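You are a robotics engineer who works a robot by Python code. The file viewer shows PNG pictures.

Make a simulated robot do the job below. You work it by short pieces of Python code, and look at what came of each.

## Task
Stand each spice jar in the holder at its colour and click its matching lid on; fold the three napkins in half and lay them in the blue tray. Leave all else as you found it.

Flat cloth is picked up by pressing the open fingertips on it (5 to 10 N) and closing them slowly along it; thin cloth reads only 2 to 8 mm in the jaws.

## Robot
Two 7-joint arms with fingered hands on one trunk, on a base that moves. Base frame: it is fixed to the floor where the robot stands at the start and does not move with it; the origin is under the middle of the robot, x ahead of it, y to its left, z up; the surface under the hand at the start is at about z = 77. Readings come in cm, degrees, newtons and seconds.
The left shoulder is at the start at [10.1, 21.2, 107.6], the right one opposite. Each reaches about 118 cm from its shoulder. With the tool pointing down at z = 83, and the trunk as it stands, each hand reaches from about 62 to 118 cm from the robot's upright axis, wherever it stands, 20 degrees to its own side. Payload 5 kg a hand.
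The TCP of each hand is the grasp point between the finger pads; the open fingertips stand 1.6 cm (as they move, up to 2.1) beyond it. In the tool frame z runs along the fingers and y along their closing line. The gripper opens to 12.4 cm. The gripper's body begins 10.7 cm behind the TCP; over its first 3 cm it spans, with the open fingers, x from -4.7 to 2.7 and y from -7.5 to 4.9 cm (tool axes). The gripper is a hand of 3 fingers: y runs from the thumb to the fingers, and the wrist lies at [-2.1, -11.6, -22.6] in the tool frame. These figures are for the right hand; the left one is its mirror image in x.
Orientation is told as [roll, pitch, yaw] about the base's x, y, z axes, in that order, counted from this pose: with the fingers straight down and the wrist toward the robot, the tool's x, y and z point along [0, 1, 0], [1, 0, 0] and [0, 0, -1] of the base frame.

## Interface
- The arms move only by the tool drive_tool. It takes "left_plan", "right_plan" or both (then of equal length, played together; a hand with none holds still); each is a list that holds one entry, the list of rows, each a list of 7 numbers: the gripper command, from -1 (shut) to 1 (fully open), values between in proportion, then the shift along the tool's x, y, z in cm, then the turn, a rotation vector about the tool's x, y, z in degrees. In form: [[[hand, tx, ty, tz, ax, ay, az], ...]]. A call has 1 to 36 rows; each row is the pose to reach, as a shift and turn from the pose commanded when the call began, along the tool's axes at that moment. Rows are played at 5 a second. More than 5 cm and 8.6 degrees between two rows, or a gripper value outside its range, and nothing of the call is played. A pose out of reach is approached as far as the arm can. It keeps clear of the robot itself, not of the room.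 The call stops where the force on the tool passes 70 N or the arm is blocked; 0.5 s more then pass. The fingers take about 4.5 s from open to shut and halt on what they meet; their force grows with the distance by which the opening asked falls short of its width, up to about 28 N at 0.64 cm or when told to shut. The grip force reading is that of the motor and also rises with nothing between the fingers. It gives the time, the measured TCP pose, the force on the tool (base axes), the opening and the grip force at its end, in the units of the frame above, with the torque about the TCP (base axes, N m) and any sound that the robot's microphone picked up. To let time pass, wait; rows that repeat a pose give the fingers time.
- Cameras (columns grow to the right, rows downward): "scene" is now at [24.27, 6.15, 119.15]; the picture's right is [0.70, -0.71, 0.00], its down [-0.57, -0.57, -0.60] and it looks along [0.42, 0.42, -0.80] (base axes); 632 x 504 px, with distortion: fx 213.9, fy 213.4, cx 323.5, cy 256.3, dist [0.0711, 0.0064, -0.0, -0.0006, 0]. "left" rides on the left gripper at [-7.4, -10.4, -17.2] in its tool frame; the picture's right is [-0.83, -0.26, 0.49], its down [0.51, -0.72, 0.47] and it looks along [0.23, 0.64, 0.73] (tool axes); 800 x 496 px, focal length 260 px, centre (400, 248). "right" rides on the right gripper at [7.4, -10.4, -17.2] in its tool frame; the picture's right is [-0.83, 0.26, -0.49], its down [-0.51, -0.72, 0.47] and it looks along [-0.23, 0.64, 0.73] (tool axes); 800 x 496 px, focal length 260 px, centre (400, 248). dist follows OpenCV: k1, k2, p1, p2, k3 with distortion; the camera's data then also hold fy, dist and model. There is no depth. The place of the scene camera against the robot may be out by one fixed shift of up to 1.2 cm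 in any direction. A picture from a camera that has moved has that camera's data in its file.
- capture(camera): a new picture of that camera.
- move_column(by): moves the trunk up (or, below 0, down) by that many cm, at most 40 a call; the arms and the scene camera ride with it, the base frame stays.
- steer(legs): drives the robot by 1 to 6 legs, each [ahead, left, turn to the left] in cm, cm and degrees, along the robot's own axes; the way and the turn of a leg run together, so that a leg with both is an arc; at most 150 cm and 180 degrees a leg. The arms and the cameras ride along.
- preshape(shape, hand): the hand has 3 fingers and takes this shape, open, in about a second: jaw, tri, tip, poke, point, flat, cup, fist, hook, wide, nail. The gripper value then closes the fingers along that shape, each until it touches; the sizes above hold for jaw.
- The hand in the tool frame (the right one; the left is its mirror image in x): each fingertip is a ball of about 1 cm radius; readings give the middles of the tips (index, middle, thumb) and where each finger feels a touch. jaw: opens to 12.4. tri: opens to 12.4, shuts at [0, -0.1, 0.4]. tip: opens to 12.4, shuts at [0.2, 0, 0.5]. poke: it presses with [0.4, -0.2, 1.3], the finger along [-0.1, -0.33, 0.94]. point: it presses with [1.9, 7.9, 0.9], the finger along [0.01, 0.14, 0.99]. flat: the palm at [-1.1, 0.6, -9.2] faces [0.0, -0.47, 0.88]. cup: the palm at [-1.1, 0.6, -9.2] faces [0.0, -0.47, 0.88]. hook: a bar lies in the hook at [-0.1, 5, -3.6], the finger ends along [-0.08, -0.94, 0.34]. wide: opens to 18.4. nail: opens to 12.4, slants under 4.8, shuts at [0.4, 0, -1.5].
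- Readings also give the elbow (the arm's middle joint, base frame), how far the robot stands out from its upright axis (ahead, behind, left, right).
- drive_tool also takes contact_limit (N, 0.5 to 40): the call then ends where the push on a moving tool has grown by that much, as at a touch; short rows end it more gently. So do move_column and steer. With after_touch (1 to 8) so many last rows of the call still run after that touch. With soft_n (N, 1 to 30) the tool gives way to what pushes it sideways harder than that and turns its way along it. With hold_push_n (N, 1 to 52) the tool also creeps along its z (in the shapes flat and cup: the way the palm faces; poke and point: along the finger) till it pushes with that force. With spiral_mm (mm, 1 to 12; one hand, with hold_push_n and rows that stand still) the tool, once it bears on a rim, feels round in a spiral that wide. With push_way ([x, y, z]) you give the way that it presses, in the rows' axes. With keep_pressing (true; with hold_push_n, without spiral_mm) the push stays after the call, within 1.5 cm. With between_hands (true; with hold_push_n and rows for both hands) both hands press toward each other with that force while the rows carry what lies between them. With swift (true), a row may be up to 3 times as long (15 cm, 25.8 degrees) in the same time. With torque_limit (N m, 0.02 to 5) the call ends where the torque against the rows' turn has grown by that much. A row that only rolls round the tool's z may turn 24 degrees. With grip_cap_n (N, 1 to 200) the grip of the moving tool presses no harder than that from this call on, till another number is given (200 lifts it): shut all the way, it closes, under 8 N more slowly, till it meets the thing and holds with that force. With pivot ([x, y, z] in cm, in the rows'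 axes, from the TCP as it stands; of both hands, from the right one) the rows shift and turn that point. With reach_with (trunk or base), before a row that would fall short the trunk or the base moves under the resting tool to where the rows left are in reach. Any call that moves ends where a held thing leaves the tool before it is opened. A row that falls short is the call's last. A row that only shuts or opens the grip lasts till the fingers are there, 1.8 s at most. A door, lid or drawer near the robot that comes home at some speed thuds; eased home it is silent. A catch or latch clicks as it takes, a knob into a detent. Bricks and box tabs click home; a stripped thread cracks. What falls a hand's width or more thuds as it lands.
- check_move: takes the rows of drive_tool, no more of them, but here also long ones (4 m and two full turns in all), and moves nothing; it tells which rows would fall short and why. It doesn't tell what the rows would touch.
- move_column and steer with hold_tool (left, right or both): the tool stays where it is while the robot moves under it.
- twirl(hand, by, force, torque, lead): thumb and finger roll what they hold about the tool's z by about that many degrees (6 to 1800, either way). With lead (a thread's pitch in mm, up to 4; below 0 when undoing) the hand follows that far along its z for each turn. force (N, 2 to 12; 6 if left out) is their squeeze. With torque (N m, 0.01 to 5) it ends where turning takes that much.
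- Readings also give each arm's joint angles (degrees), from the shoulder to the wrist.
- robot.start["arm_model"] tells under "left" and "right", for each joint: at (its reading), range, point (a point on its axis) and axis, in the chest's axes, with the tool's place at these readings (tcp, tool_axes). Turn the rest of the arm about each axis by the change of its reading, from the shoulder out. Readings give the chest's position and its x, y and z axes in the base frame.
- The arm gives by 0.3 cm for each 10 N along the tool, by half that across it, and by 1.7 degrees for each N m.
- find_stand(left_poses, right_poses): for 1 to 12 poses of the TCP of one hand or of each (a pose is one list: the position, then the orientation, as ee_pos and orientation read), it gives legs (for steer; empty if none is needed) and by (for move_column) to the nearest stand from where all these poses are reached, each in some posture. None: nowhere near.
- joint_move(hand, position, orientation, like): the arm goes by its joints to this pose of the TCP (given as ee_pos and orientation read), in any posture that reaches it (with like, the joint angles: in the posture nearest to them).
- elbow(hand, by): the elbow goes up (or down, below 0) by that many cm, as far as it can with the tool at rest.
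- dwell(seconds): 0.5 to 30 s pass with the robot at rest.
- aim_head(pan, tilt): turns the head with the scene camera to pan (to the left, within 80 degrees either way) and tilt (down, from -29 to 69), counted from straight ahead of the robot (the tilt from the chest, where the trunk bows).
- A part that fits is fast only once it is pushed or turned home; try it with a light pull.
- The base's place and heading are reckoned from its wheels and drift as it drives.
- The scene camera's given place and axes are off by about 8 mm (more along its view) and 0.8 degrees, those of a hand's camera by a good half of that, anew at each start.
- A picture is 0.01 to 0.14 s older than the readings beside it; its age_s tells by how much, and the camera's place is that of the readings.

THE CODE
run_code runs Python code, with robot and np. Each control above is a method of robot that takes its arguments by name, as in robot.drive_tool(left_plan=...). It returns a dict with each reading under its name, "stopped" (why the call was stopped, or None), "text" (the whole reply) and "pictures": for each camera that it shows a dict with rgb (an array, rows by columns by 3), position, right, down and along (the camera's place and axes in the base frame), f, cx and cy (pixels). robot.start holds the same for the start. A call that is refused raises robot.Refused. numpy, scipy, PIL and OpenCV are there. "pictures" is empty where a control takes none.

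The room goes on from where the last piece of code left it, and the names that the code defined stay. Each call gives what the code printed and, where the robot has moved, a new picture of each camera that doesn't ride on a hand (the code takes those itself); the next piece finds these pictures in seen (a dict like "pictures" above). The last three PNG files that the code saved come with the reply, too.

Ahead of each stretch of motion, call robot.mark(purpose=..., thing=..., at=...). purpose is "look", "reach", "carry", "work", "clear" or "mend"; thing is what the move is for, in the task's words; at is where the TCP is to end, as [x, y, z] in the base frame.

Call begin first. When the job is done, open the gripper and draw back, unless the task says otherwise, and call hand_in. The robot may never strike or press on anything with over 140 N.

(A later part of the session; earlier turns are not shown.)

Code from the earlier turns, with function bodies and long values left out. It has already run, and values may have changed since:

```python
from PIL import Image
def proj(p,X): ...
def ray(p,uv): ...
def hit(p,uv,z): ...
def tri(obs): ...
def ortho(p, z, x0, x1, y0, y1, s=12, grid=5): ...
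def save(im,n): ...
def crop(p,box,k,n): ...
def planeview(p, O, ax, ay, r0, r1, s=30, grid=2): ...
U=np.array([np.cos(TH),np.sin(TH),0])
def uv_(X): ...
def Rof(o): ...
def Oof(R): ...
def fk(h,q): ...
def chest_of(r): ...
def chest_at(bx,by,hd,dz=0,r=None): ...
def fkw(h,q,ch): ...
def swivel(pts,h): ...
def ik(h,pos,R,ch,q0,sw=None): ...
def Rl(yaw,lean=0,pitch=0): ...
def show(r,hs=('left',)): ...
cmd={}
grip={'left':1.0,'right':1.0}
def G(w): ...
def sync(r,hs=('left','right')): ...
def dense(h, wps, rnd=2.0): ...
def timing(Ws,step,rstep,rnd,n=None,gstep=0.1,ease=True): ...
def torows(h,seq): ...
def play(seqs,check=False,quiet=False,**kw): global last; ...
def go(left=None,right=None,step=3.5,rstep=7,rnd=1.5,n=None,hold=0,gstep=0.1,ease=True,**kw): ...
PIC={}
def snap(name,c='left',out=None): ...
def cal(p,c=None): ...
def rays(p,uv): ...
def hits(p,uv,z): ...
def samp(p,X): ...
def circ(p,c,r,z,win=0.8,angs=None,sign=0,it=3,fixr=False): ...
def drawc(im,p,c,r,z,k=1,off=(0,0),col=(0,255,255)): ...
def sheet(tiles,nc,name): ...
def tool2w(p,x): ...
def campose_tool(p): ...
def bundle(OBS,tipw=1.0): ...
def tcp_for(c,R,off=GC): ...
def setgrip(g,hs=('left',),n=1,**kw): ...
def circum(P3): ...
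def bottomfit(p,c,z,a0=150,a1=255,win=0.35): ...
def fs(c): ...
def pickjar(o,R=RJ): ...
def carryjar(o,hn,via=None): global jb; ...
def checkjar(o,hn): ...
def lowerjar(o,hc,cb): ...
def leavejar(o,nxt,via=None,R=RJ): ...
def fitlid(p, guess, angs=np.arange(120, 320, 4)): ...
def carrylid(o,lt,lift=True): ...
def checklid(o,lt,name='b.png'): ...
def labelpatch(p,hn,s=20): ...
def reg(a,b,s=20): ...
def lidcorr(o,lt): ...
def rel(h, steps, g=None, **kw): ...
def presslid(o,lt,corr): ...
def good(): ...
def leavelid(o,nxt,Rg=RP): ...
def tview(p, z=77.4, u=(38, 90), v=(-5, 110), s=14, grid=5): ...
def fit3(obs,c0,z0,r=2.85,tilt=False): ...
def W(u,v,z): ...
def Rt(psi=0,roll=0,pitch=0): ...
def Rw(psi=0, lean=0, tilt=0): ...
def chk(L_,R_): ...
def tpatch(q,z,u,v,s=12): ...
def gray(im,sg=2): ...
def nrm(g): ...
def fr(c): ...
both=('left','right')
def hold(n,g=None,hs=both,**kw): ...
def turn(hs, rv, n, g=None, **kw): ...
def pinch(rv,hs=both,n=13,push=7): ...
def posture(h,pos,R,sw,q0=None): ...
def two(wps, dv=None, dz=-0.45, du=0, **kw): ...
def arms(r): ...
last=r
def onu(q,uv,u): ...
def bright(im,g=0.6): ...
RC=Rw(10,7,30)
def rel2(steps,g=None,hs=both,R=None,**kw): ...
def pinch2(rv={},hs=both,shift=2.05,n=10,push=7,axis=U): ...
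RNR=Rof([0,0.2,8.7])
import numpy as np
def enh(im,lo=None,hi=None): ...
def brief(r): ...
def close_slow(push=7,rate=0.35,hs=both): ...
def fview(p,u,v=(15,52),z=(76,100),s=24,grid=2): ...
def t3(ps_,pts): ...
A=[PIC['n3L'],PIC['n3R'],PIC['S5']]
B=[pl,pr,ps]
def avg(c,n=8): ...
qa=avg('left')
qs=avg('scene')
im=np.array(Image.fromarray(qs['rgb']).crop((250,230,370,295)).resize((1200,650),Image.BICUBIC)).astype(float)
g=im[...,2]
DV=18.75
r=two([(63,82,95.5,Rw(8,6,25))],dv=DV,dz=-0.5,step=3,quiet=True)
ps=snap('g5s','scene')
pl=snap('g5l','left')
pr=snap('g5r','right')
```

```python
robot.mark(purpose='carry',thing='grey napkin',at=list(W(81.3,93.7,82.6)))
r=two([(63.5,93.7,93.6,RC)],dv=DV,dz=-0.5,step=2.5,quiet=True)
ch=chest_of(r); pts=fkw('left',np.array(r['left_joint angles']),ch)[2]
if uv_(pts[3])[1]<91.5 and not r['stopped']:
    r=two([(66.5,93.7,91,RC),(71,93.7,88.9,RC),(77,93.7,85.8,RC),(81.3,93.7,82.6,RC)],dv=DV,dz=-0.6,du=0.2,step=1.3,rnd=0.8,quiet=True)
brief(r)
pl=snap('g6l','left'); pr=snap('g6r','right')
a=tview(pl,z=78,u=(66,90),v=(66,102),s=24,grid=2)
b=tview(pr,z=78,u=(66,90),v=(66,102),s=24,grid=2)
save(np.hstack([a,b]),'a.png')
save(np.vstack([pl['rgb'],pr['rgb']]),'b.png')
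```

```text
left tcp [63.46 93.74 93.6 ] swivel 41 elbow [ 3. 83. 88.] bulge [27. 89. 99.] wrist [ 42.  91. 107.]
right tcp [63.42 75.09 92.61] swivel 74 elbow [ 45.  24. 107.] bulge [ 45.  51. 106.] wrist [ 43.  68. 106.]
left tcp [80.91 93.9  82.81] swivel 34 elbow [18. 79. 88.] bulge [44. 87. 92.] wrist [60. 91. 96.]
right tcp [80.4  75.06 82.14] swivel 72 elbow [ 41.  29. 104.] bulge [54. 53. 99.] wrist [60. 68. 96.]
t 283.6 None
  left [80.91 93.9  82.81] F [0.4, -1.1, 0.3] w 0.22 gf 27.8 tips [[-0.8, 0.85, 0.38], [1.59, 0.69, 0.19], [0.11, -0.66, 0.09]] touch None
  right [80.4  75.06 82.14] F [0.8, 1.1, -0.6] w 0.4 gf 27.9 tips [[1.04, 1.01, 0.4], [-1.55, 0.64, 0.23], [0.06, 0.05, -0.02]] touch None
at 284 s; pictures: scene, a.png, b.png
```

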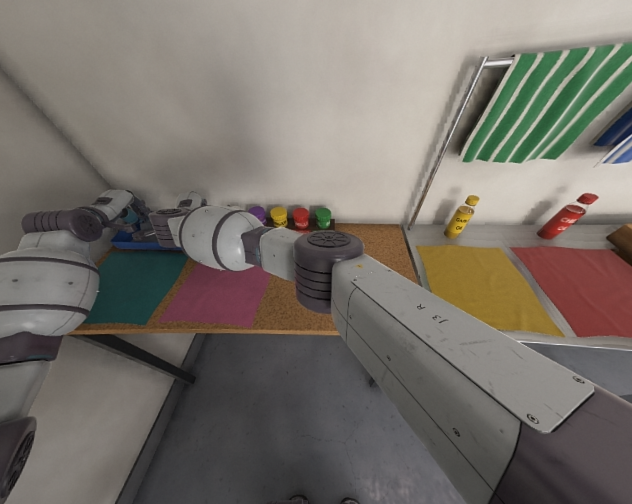

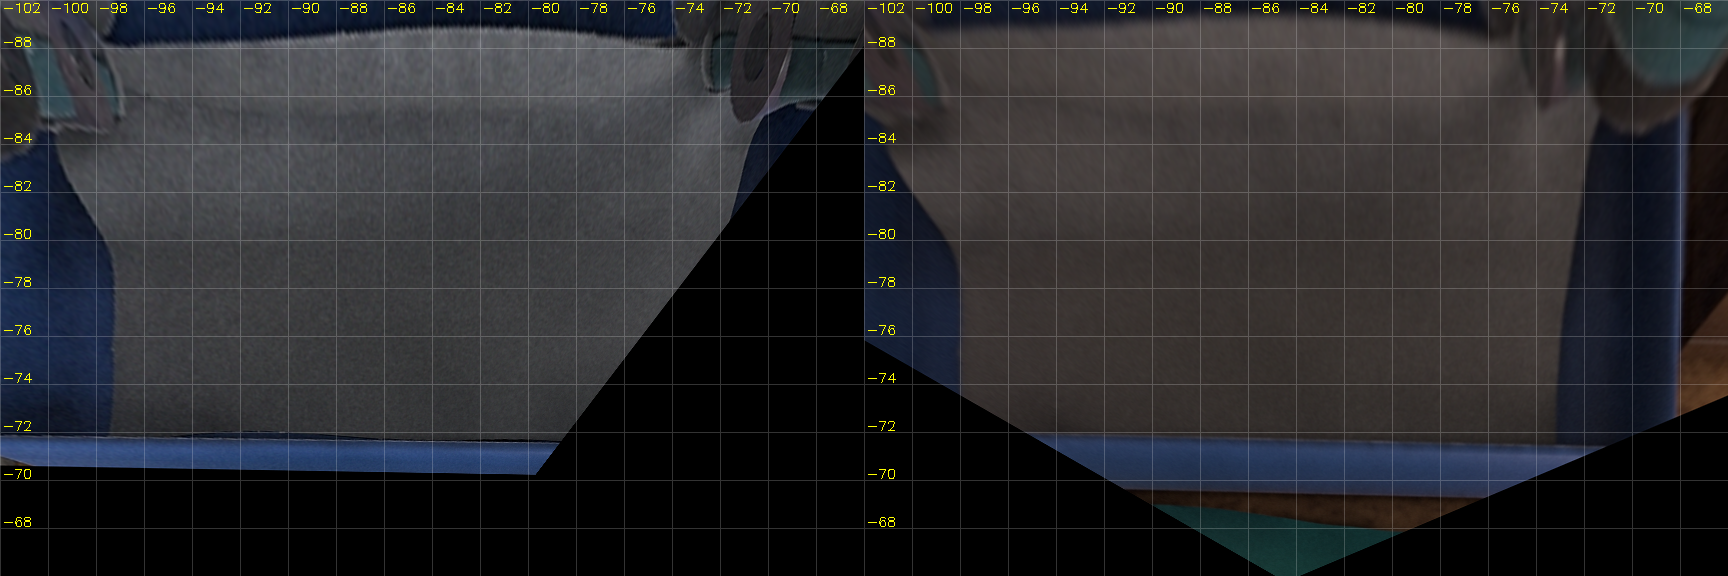

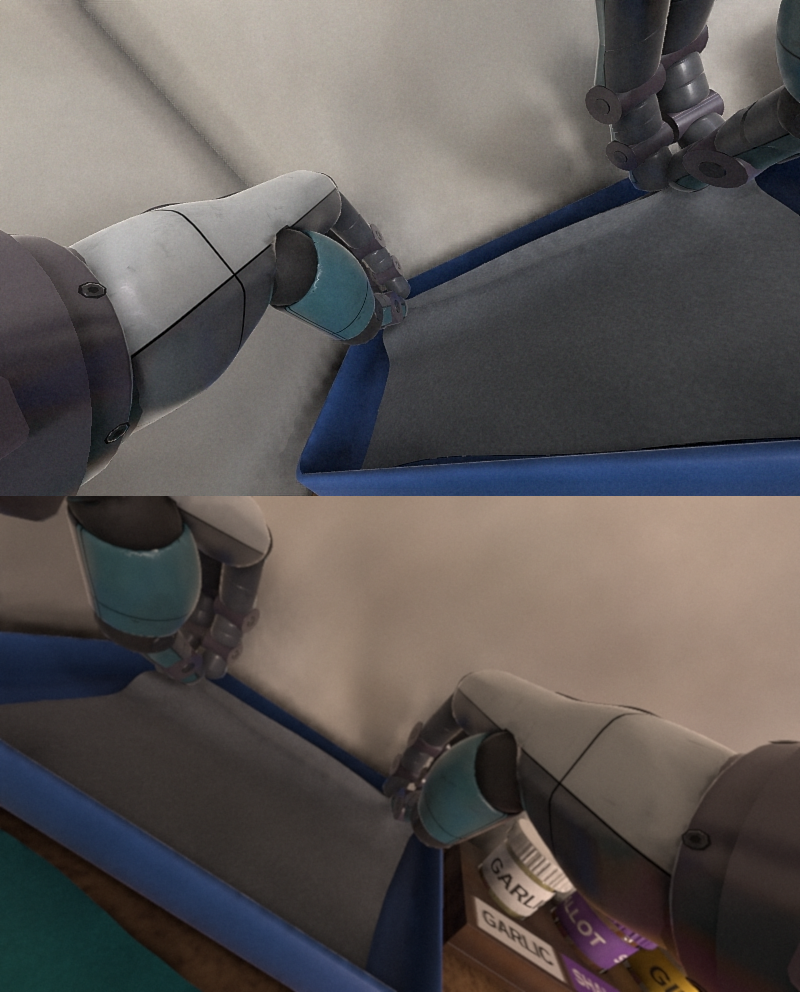

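```python
qa=avg('left',10); qb=avg('right',10)
a=bright(tview(qa,z=78,u=(69,83),v=(92,101),s=70,grid=1),0.55)
b=bright(tview(qb,z=78,u=(69,83),v=(69,78),s=70,grid=1),0.55)
save(np.hstack([a,b]),'a.png')
save(bright(crop(qa,(330,330,480,490),7,None),0.55),'b.png')
```

```text
at 284 s; pictures: a.png, b.png
```

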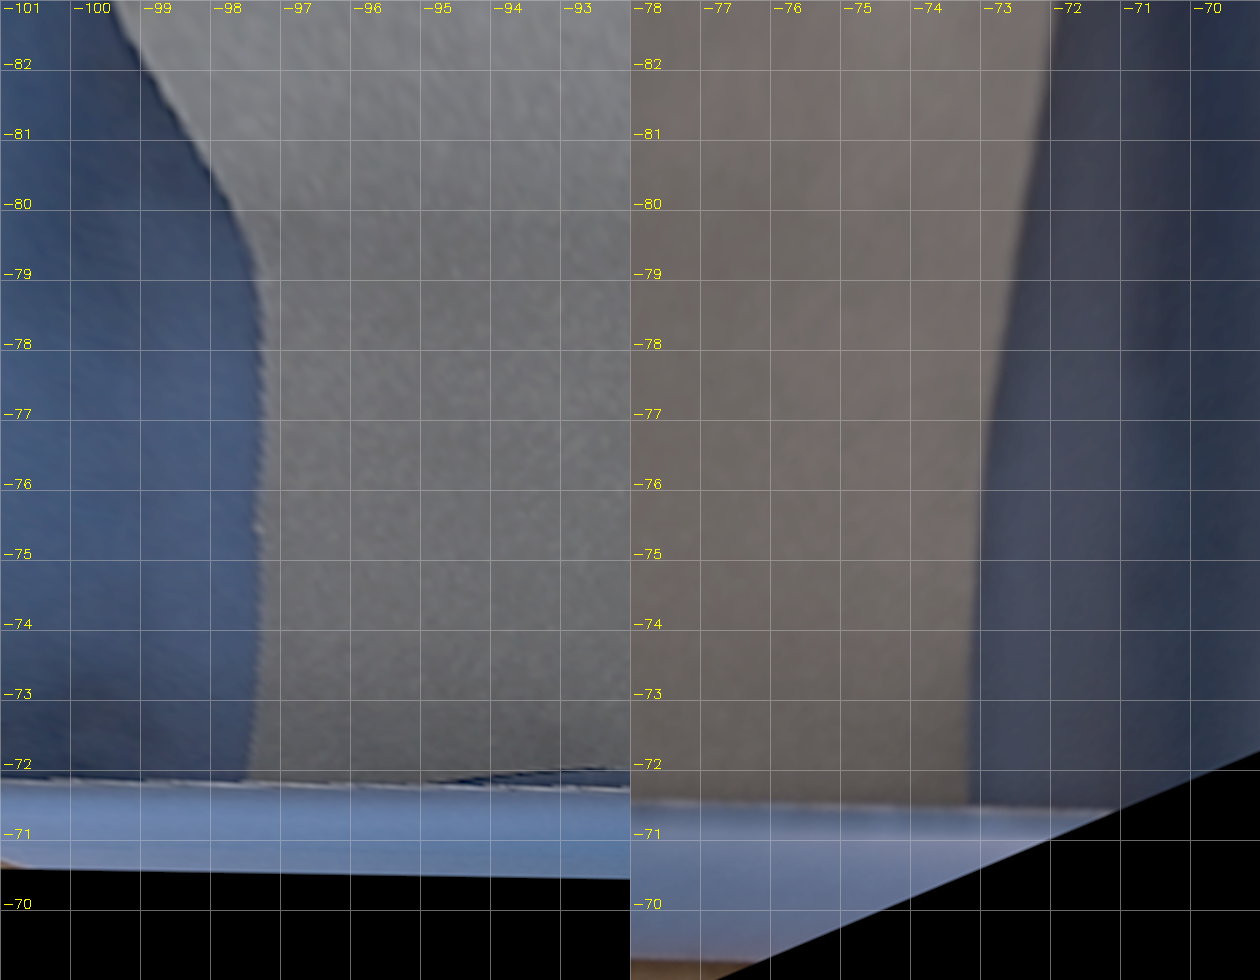

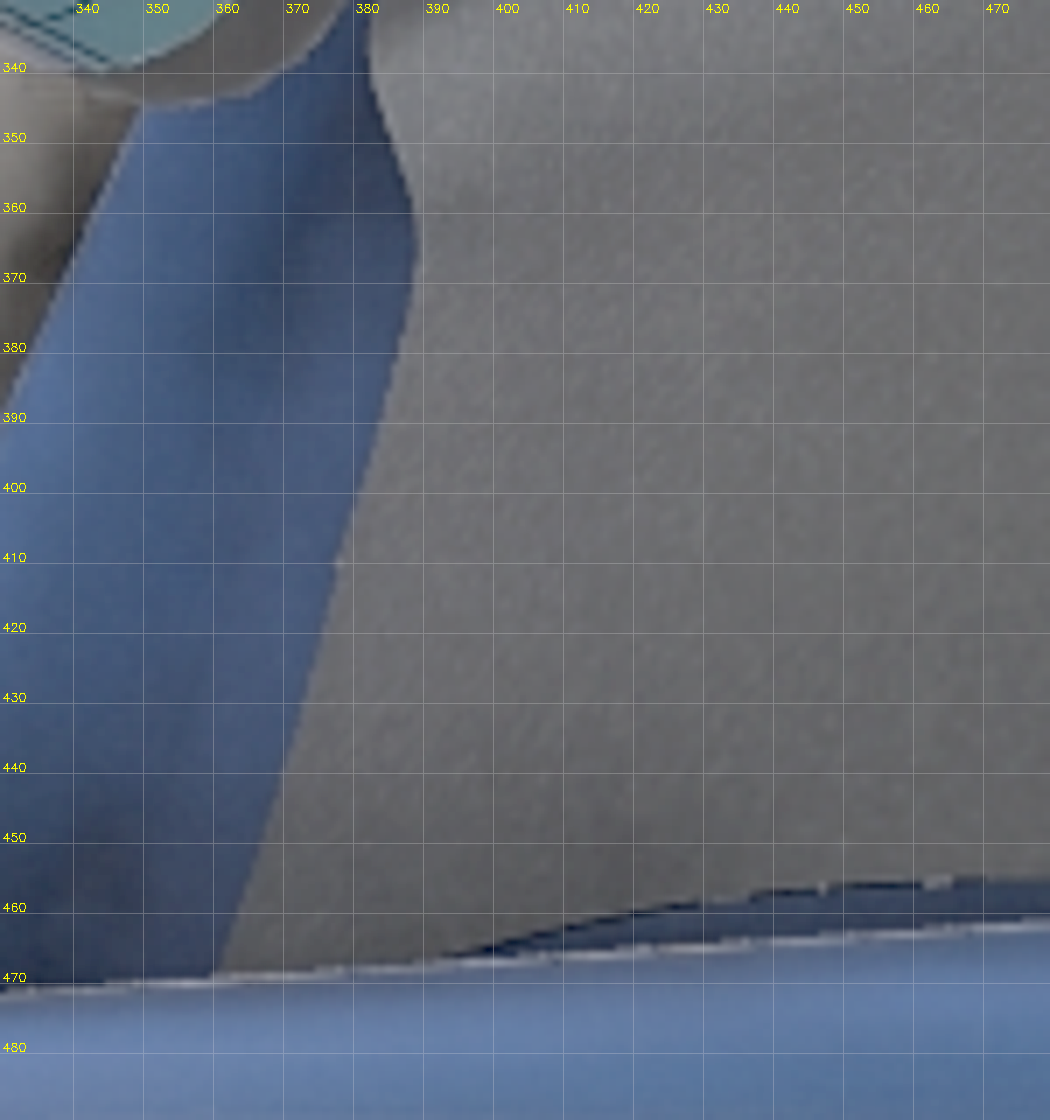

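```python
robot.mark(purpose='mend',thing='grey napkin',at=list(W(68.3,42.3,80.4)))
r=two([(78,93.7,88.5,RC),(69,90,95.5,RC),(60,70,95.5,Rw(5,4,18)),(54.5,42.3,94,Rw(0,0,5))],dv=DV,dz=-0.45,step=3.2,rnd=3,quiet=True)
if not r['stopped']:
    r=two([(57.5,42.3,89.5,Rw(0,0,7)),(63,42.3,84,Rw(0,0,10)),(68.3,42.3,80.4,Rw(0,0,10))],dv=DV,dz=-0.4,step=1.5,rnd=1,quiet=True)
brief(r)
pl=snap('g7l','left'); pr=snap('g7r','right')
a=tview(pl,z=77.5,u=(50,76),v=(15,52),s=22,grid=2)
b=tview(pr,z=77.5,u=(50,76),v=(15,52),s=22,grid=2)
save(np.hstack([a,b]),'a.png')
```

```text
left tcp [54.16 42.34 93.88] swivel 30 elbow [23. 68. 82.] bulge [ 35.  53. 102.] wrist [ 41.  44. 115.]
right tcp [54.42 23.6  93.45] swivel 74 elbow [ 37. -22. 107.] bulge [ 41.   5. 111.] wrist [ 41.  21. 115.]
left tcp [67.96 42.43 80.31] swivel 31 elbow [20. 67. 81.] bulge [41. 53. 92.] wrist [ 53.  44. 101.]
right tcp [68.25 23.58 79.99] swivel 76 elbow [ 37. -20. 102.] bulge [ 48.   5. 100.] wrist [ 53.  21. 100.]
t 292.5 None
  left [67.96 42.43 80.31] F [0.5, -1.4, 0.2] w 0.22 gf 27.8 tips [[-0.8, 0.85, 0.38], [1.62, 0.69, 0.27], [0.11, -0.43, 0.1]] touch None
  right [68.25 23.58 79.99] F [0.2, 1.1, -0.3] w 0.36 gf 28.1 tips [[1.04, 1.01, 0.4], [-1.51, 0.72, 0.23], [-0.02, -0.01, -0.14]] touch None
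at 292 s; pictures: scene, a.png
```

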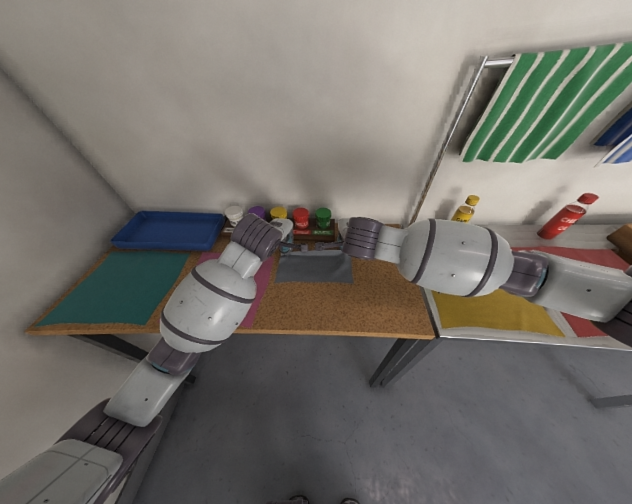

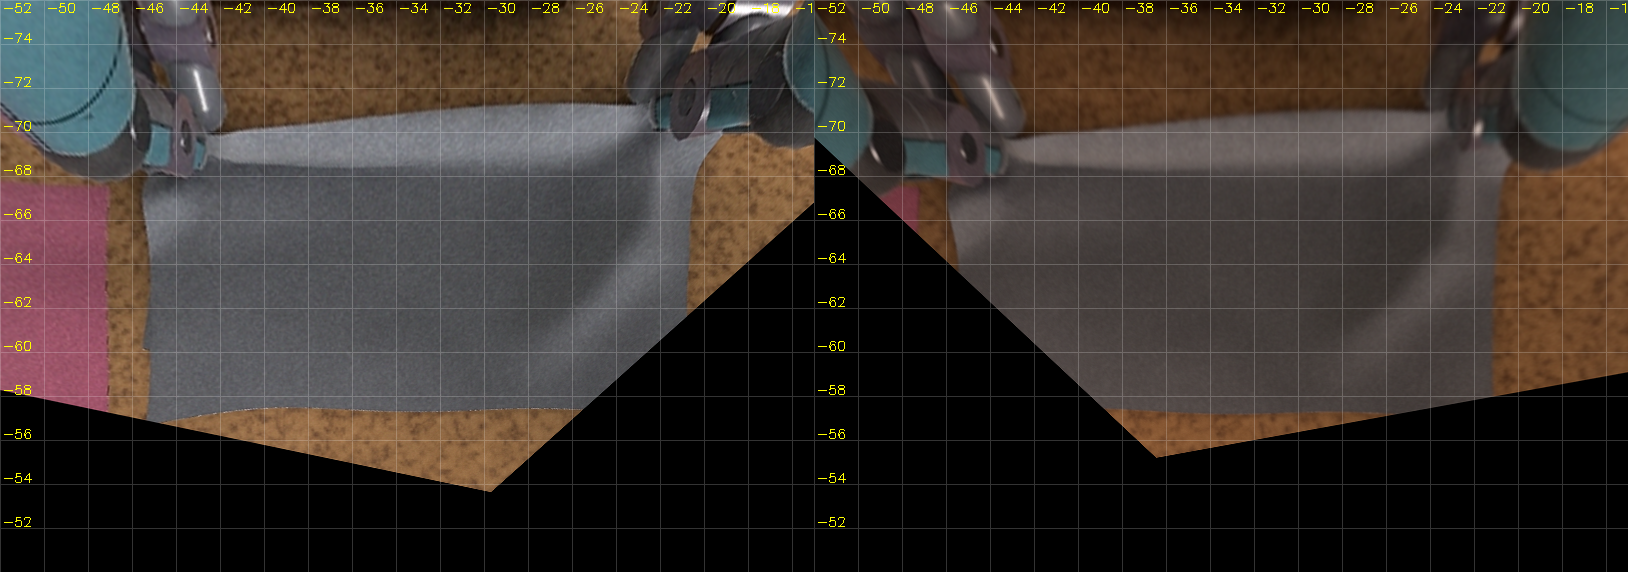

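```python
RT=Rw(0,0,10)
robot.mark(purpose='mend',thing='grey napkin',at=list(W(61.6,41.9,79.7)))
r=two([(68.2,42.3,80.6,RT,G(2.2)),(67.6,42.3,82.4,RT,G(3.4)),(62.2,41.9,82,RT,G(4.5)),(61.6,41.9,79.75,RT,G(4.5))],dv=18.4,dz=-0.38,step=1.6,rnd=0.8,gstep=0.08,quiet=True); brief(r)
two([(48.8,41.9,79.6,RT)],dv=18.4,dz=-0.38,step=1.2,check=True)
pl=snap('g8l','left'); ps=snap('g8s','scene')
a=tview(pl,z=77.5,u=(50,76),v=(15,52),s=22,grid=2)
b=tview(ps,z=77.5,u=(50,76),v=(15,52),s=22,grid=2)
save(np.hstack([a,b]),'a.png')
```

```text
left tcp [61.27 42.09 79.64] swivel 31 elbow [15. 69. 80.] bulge [35. 54. 91.] wrist [ 46.  44. 100.]
right tcp [61.52 23.55 79.37] swivel 76 elbow [ 35. -21. 101.] bulge [43.  5. 99.] wrist [46. 21. 99.]
t 296.6 None
  left [61.27 42.09 79.64] F [0.4, -0.1, 0.4] w 4.46 gf 0.1 tips [[-0.82, 3.26, 0.53], [1.53, 3.21, 0.5], [-0.04, -3.3, 0.24]] touch None
  right [61.52 23.55 79.37] F [0.6, 0.1, -0.4] w 4.43 gf 0.1 tips [[0.95, 3.25, 0.49], [-1.58, 3.23, 0.47], [-0.08, -3.29, 0.3]] touch None
every row is in reach
left fingertips at the last pose, as now bent (base frame): [[44.9, 48.6, 79.6], [44.5, 51.0, 79.6], [38.4, 48.4, 78.6]]
right fingertips at the last pose, as now bent (base frame): [[47.7, 32.0, 79.2], [48.1, 29.5, 79.2], [41.5, 30.1, 78.2]]
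at 297 s; pictures: scene, a.png
```

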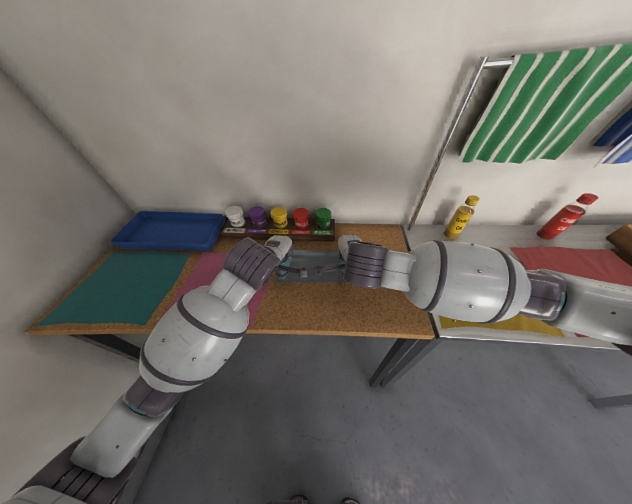

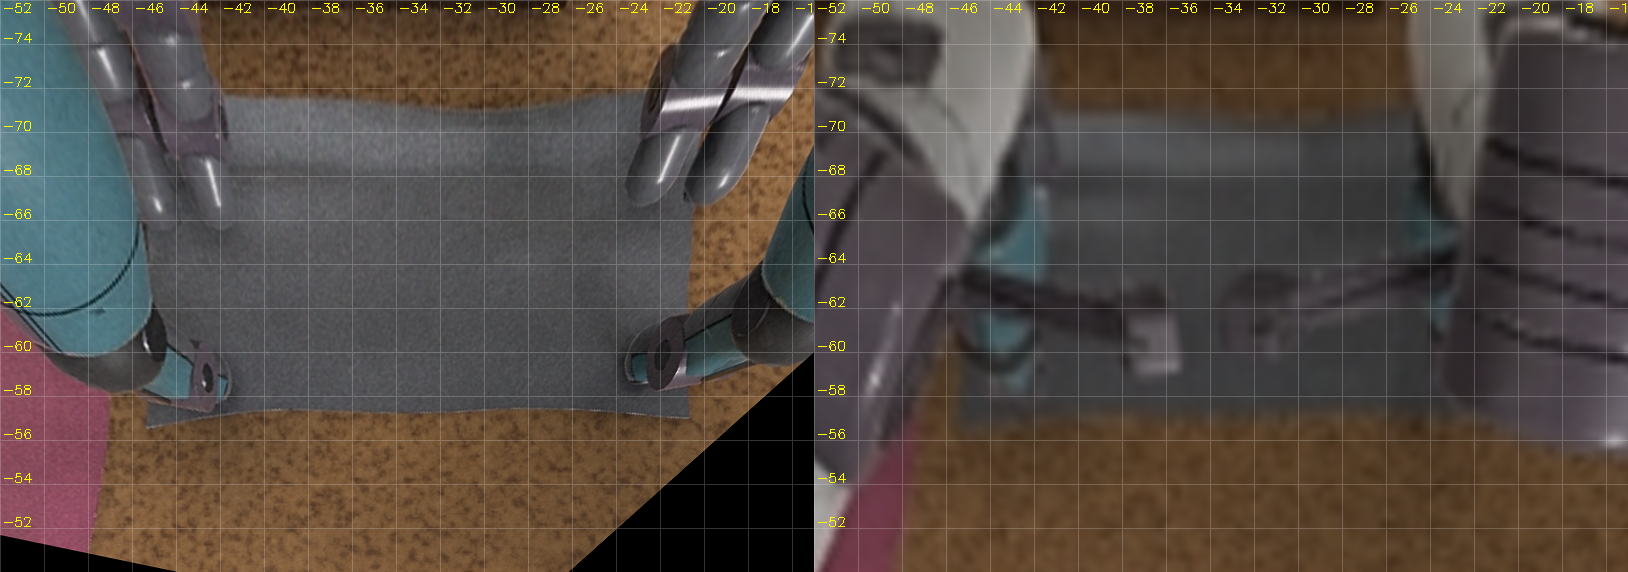

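```python
robot.mark(purpose='mend',thing='grey napkin',at=list(W(48.8,41.9,79.6)))
down=[float(x) for x in RT.T@np.array([0,0,-1.])]
ds=[0,0,0]+list(np.linspace(0,12.8,13)[1:])
r=play({h:[(cmd[h][0]-U*d,cmd[h][1],grip[h]) for d in ds] for h in both},hold_push_n=4,push_way=down,quiet=True); brief(r); arms(r)
pl=snap('g9l','left'); ps=snap('g9s','scene')
a=tview(pl,z=77.5,u=(40,72),v=(15,52),s=22,grid=2)
b=tview(ps,z=77.5,u=(40,72),v=(15,52),s=22,grid=2)
save(np.hstack([a,b]),'a.png')
```

```text
t 300.1 None
  left [48.46 42.01 79.58] F [3.0, 0.1, 4.2] w 4.61 gf 0.0 tips [[-0.82, 3.26, 0.53], [1.53, 3.21, 0.5], [0.03, -3.41, 0.38]] touch [None, None, [-0.46, -3.9, 1.63]]
  right [48.81 23.51 79.36] F [3.7, 0.6, 6.6] w 4.54 gf 0.0 tips [[0.95, 3.25, 0.49], [-1.58, 3.23, 0.47], [0.04, -3.29, 0.45]] touch [None, None, [0.5, -3.74, 1.6]]
left tcp [48.46 42.01 79.58] swivel 30 elbow [ 5. 71. 79.] bulge [23. 54. 91.] wrist [ 33.  44. 100.]
right tcp [48.81 23.51 79.36] swivel 71 elbow [ 30. -23.  97.] bulge [33.  4. 98.] wrist [33. 21. 99.]
at 300 s; pictures: scene, a.png
```

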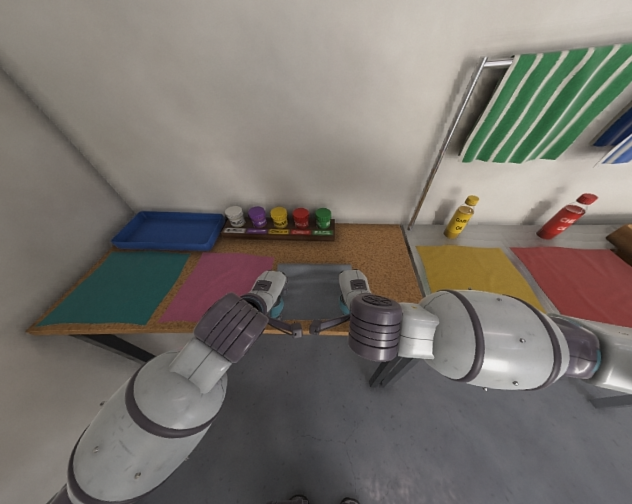

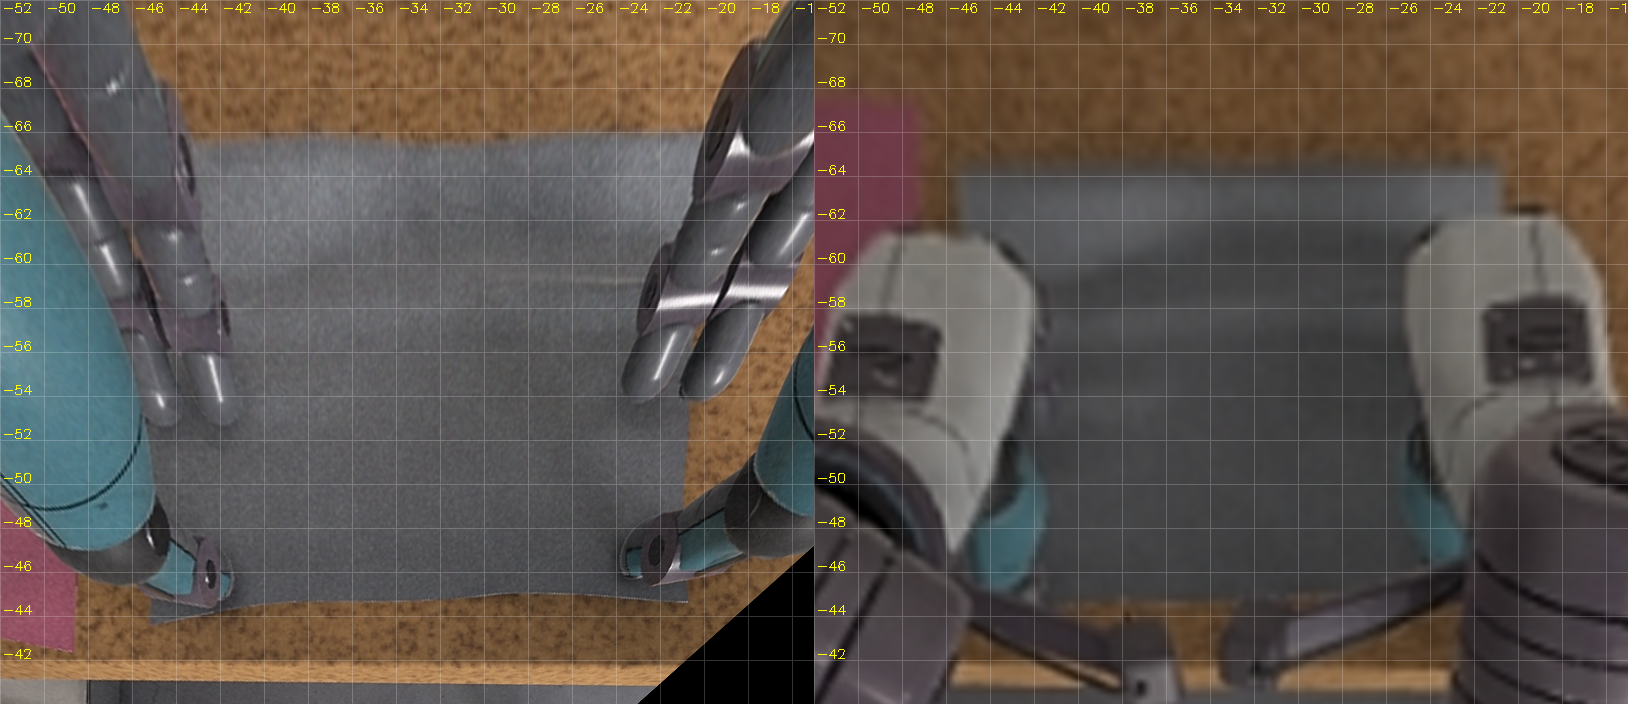

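```python
RNL=Rof([0,0.0,8.7])
robot.mark(purpose='reach',thing='grey napkin',at=list(W(54.6,42.4,78.9)))
r=go(left=[(W(48.8,42.0,80.9),Rw(0,0,9),G(4.5)),(W(54.4,42.4,80.6),RNL,G(4.5)),(W(54.6,42.4,79.25),RNL,G(4.5))],
     right=[(W(49.1,23.5,80.6),Rw(0,0,9),G(4.5)),(W(55.0,23.6,80.2),RNR,G(4.5)),(W(55.2,23.6,78.9),RNR,G(4.5))],step=1.2,rstep=3,rnd=0.7,quiet=True)
r=hold(4,hold_push_n=7,quiet=True); brief(r)
pl0=snap('g10l','left')
robot.mark(purpose='work',thing='grey napkin',at=list(W(54.6,42.4,78.9)))
r=close_slow()
pl=snap('g11l','left'); pr=snap('g11r','right')
a=tview(pl0,z=77.5,u=(40,68),v=(15,52),s=22,grid=2)
b=tview(pl,z=77.5,u=(40,68),v=(15,52),s=22,grid=2)
save(np.hstack([a,b]),'a.png')
save(np.vstack([pl['rgb'],pr['rgb']]),'b.png')
```

```text
t 303.4 None
  left [54.55 42.45 78.98] F [0.6, 0.0, 8.2] w 4.57 gf 0.1 tips [[-0.82, 3.26, 0.53], [1.53, 3.21, 0.5], [0.03, -3.41, 0.38]] touch [[-1.44, 3.38, 1.6], None, None]
  right [55.12 23.7  78.65] F [0.4, 0.5, 8.1] w 4.61 gf 0.1 tips [[0.95, 3.25, 0.49], [-1.5, 3.19, 0.37], [0.01, -3.46, 0.4]] touch [[1.4, 3.35, 1.57], None, [0.54, -3.82, 1.57]]
t 307.4 stopped in row 6 (left hand): the held thing left the tool; the commanded pose is now the measured one
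  left [54.53 42.41 79.01] F [-1.2, -0.3, 6.3] w 2.92 gf 0.1 tips [[-0.84, 2.59, 0.55], [1.49, 2.55, 0.46], [0.05, -2.72, 0.41]] touch [None, None, [-0.47, -3.3, 1.71]]
  right [55.24 23.68 78.52] F [0.8, 0.6, 3.4] w 1.62 gf 3.2 tips [[0.8, 1.54, 0.37], [-1.49, 1.69, 0.4], [0.05, -1.25, 0.22]] touch [None, None, [0.38, -1.56, 1.57]]
t 312.0 None
  left [54.65 42.51 78.86] F [1.2, -1.2, 9.4] w 0.11 gf 28.0 tips [[-1.01, 0.82, 0.45], [1.5, 0.45, 0.22], [-0.06, -0.24, -0.07]] touch None
  right [55.36 23.67 78.54] F [3.9, -2.0, 7.8] w 0.11 gf 28.3 tips [[0.89, 0.79, 0.44], [-1.54, 0.89, 0.31], [-0.11, -0.32, 0.08]] touch None
at 312 s; pictures: scene, a.png, b.png
```

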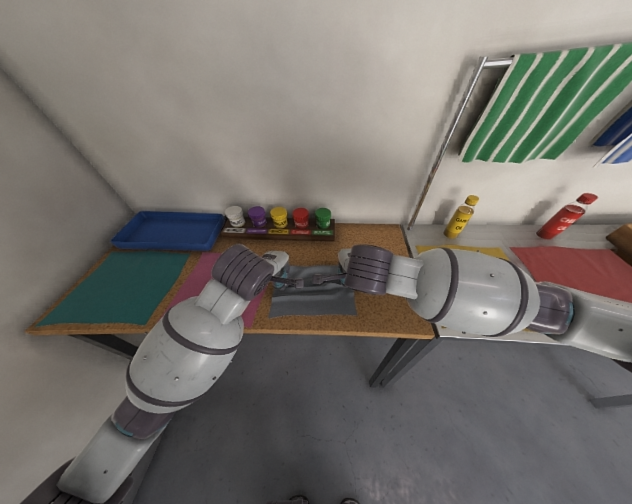

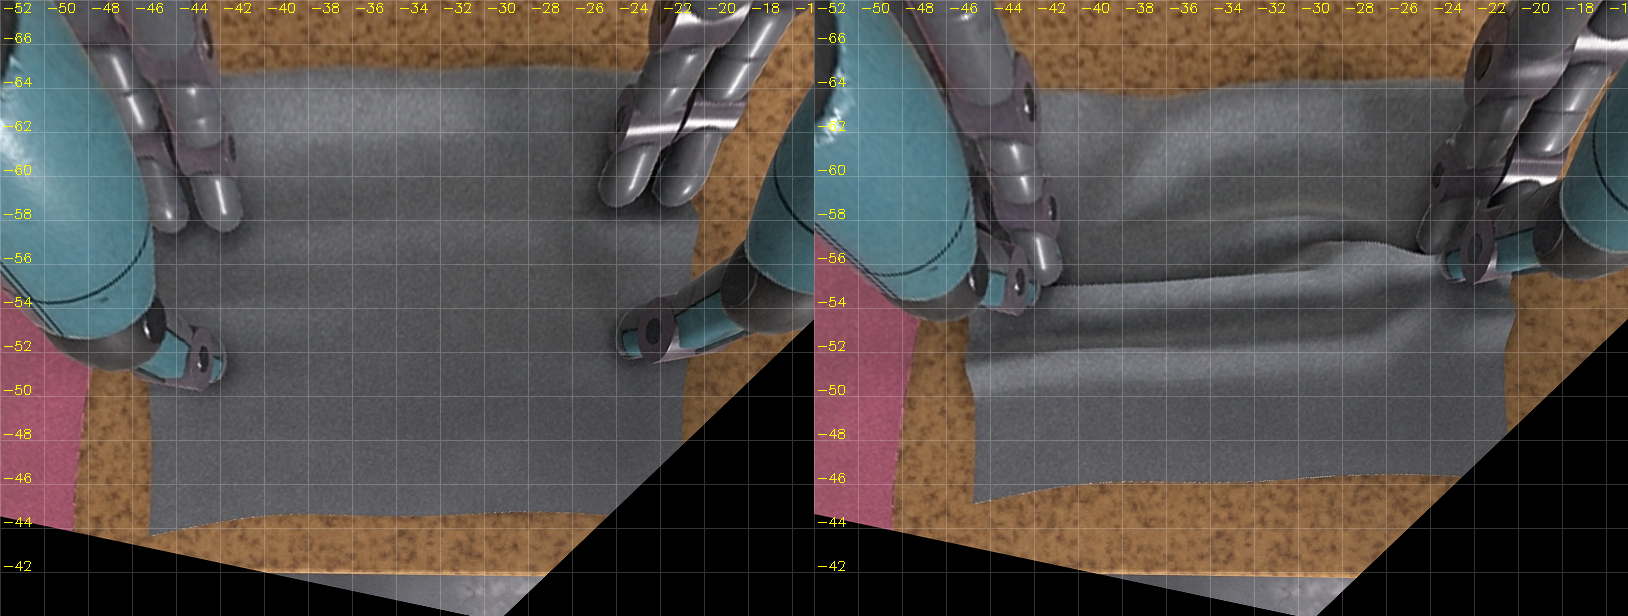

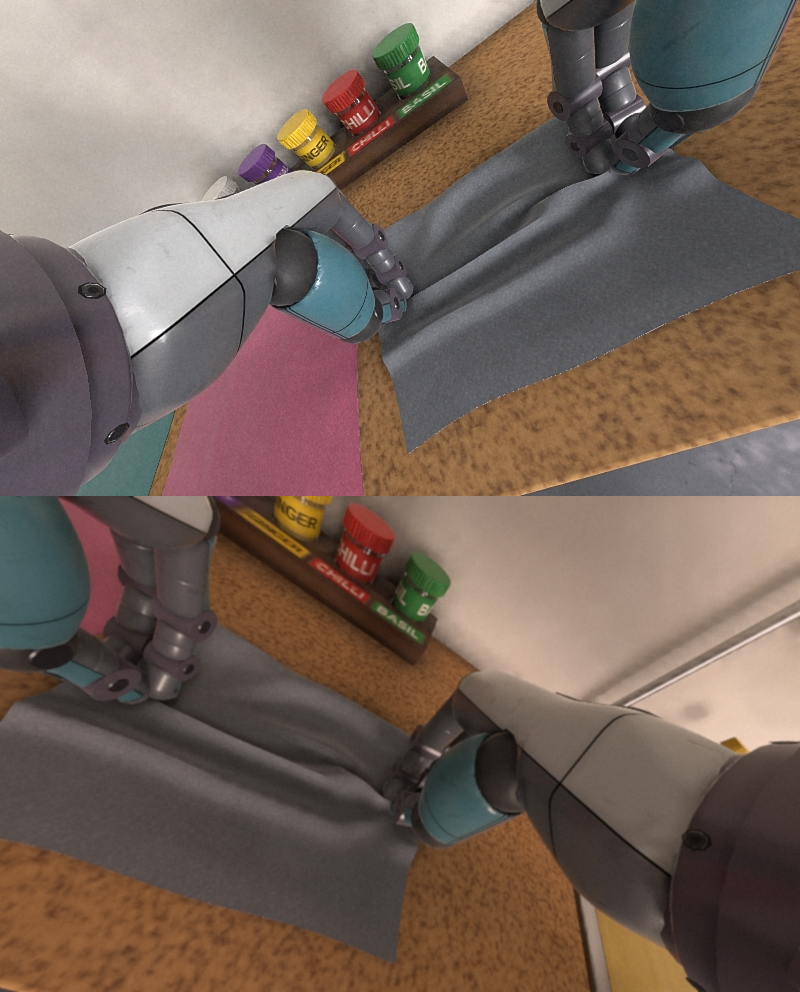

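```python
robot.mark(purpose='work',thing='grey napkin',at=list(W(55.5,42.45,94)))
r=go(left=[(W(54.7,42.45,82),RNL),(W(55.5,42.45,94.3),RNL)],right=[(W(55.3,23.7,81.65),RNR),(W(55.5,23.7,93.85),RNR)],step=1.2,rnd=0.8,quiet=True); brief(r); arms(r)
pl=snap('g12l','left'); pr=snap('g12r','right'); ps=snap('g12s','scene')
save(np.vstack([pl['rgb'],pr['rgb']]),'b.png')
save(bright(crop(ps,(240,225,380,300),9,None),0.7),'a.png')
```

```text
t 313.0 stopped in row 3 (left hand): the held thing left the tool; the commanded pose is now the measured one
  left [54.62 42.43 80.25] F [-0.1, -0.1, 0.5] w 0.04 gf 27.7 tips [[-0.68, 0.89, 0.43], [1.5, 0.45, 0.22], [0.1, -0.23, 0.04]] touch None
  right [55.22 23.69 79.87] F [0.5, 0.0, -0.1] w 0.07 gf 28.2 tips [[0.89, 0.79, 0.44], [-1.62, 0.59, 0.26], [-0.11, -0.32, 0.08]] touch None
left tcp [54.62 42.43 80.25] swivel 29 elbow [14. 68. 79.] bulge [33. 54. 93.] wrist [ 43.  45. 103.]
right tcp [55.22 23.69 79.87] swivel 71 elbow [ 33. -21.  99.] bulge [ 41.   5. 101.] wrist [ 44.  22. 103.]
at 313 s; pictures: scene, b.png, a.png
```

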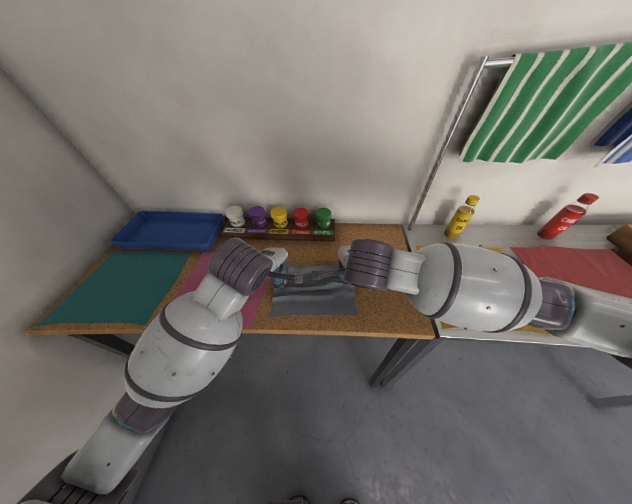

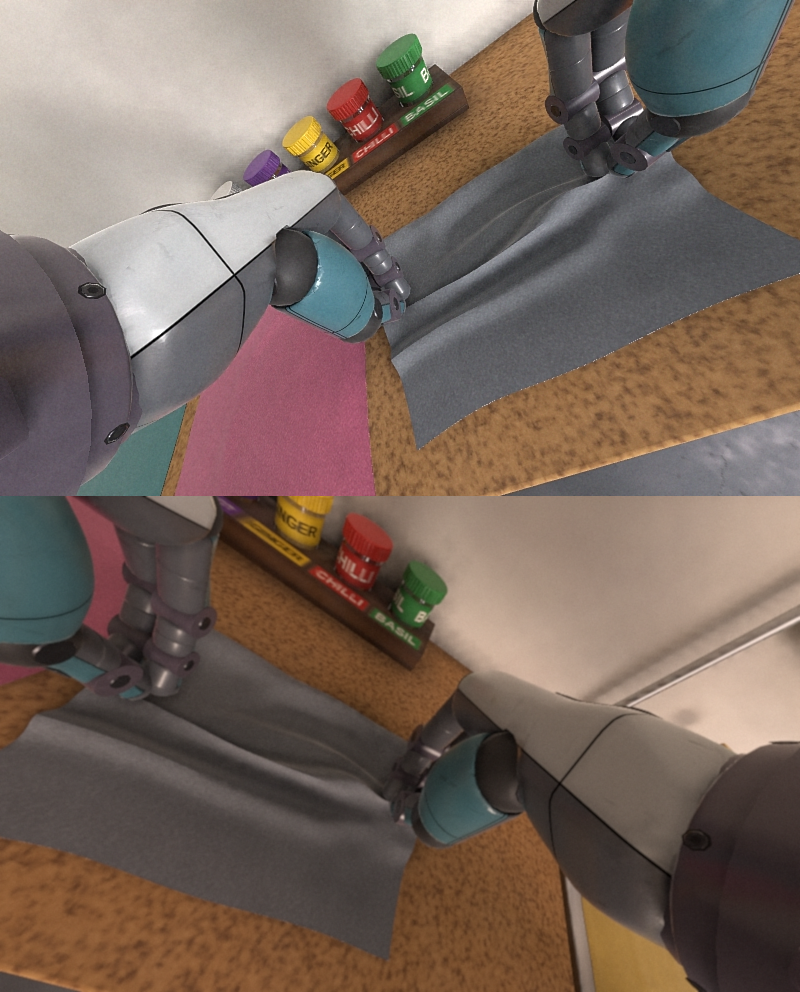

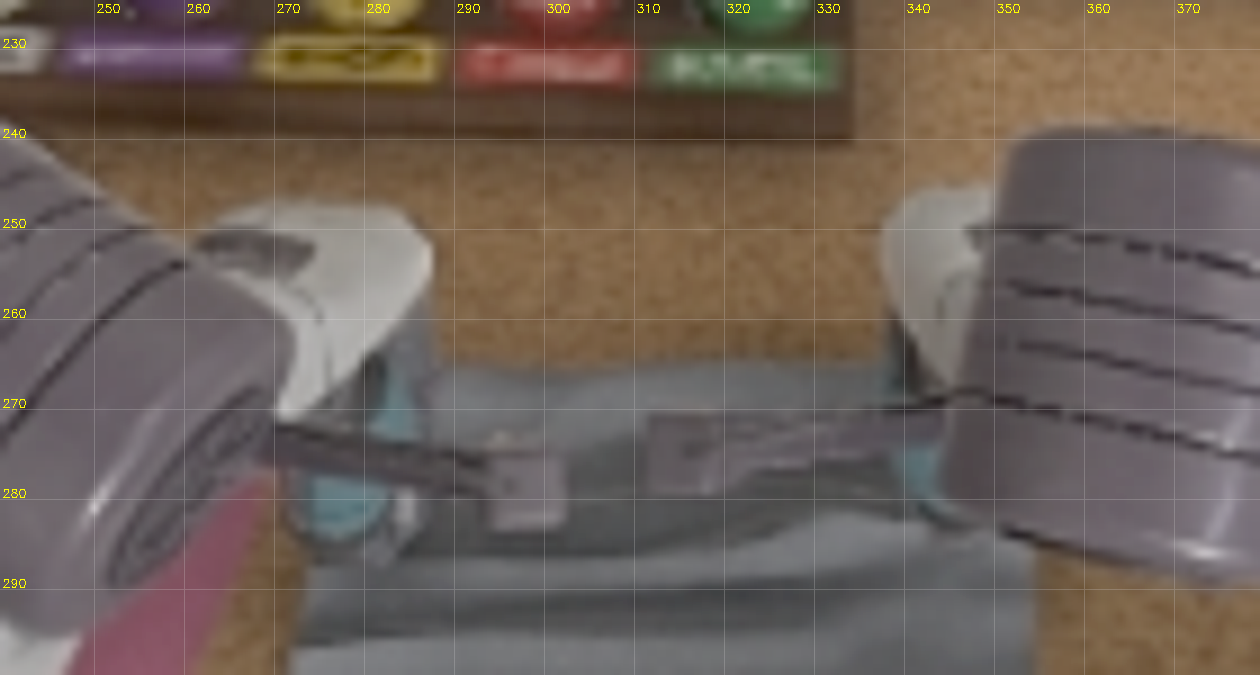

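```python
qa=avg('left',6); qb=avg('right',6)
a=np.hstack([bright(crop(PIC['g11r'],(40,150,240,280),4,None),0.7),bright(crop(qb,(40,150,240,280),4,None),0.7)])
b=np.hstack([bright(crop(PIC['g11l'],(520,120,720,250),4,None),0.7),bright(crop(qa,(520,120,720,250),4,None),0.7)])
save(np.vstack([a,b]),'a.png')
a=np.hstack([bright(crop(PIC['g11l'],(350,260,480,380),6,None),0.7),bright(crop(qa,(350,260,480,380),6,None),0.7)])
save(a,'b.png')
save(np.hstack([tview(PIC['g11l'],z=77.5,u=(40,68),v=(15,52),s=22,grid=2),tview(qa,z=77.5,u=(40,68),v=(15,52),s=22,grid=2)]),'c.png')
```

```text
at 313 s; pictures: a.png, b.png, c.png
```

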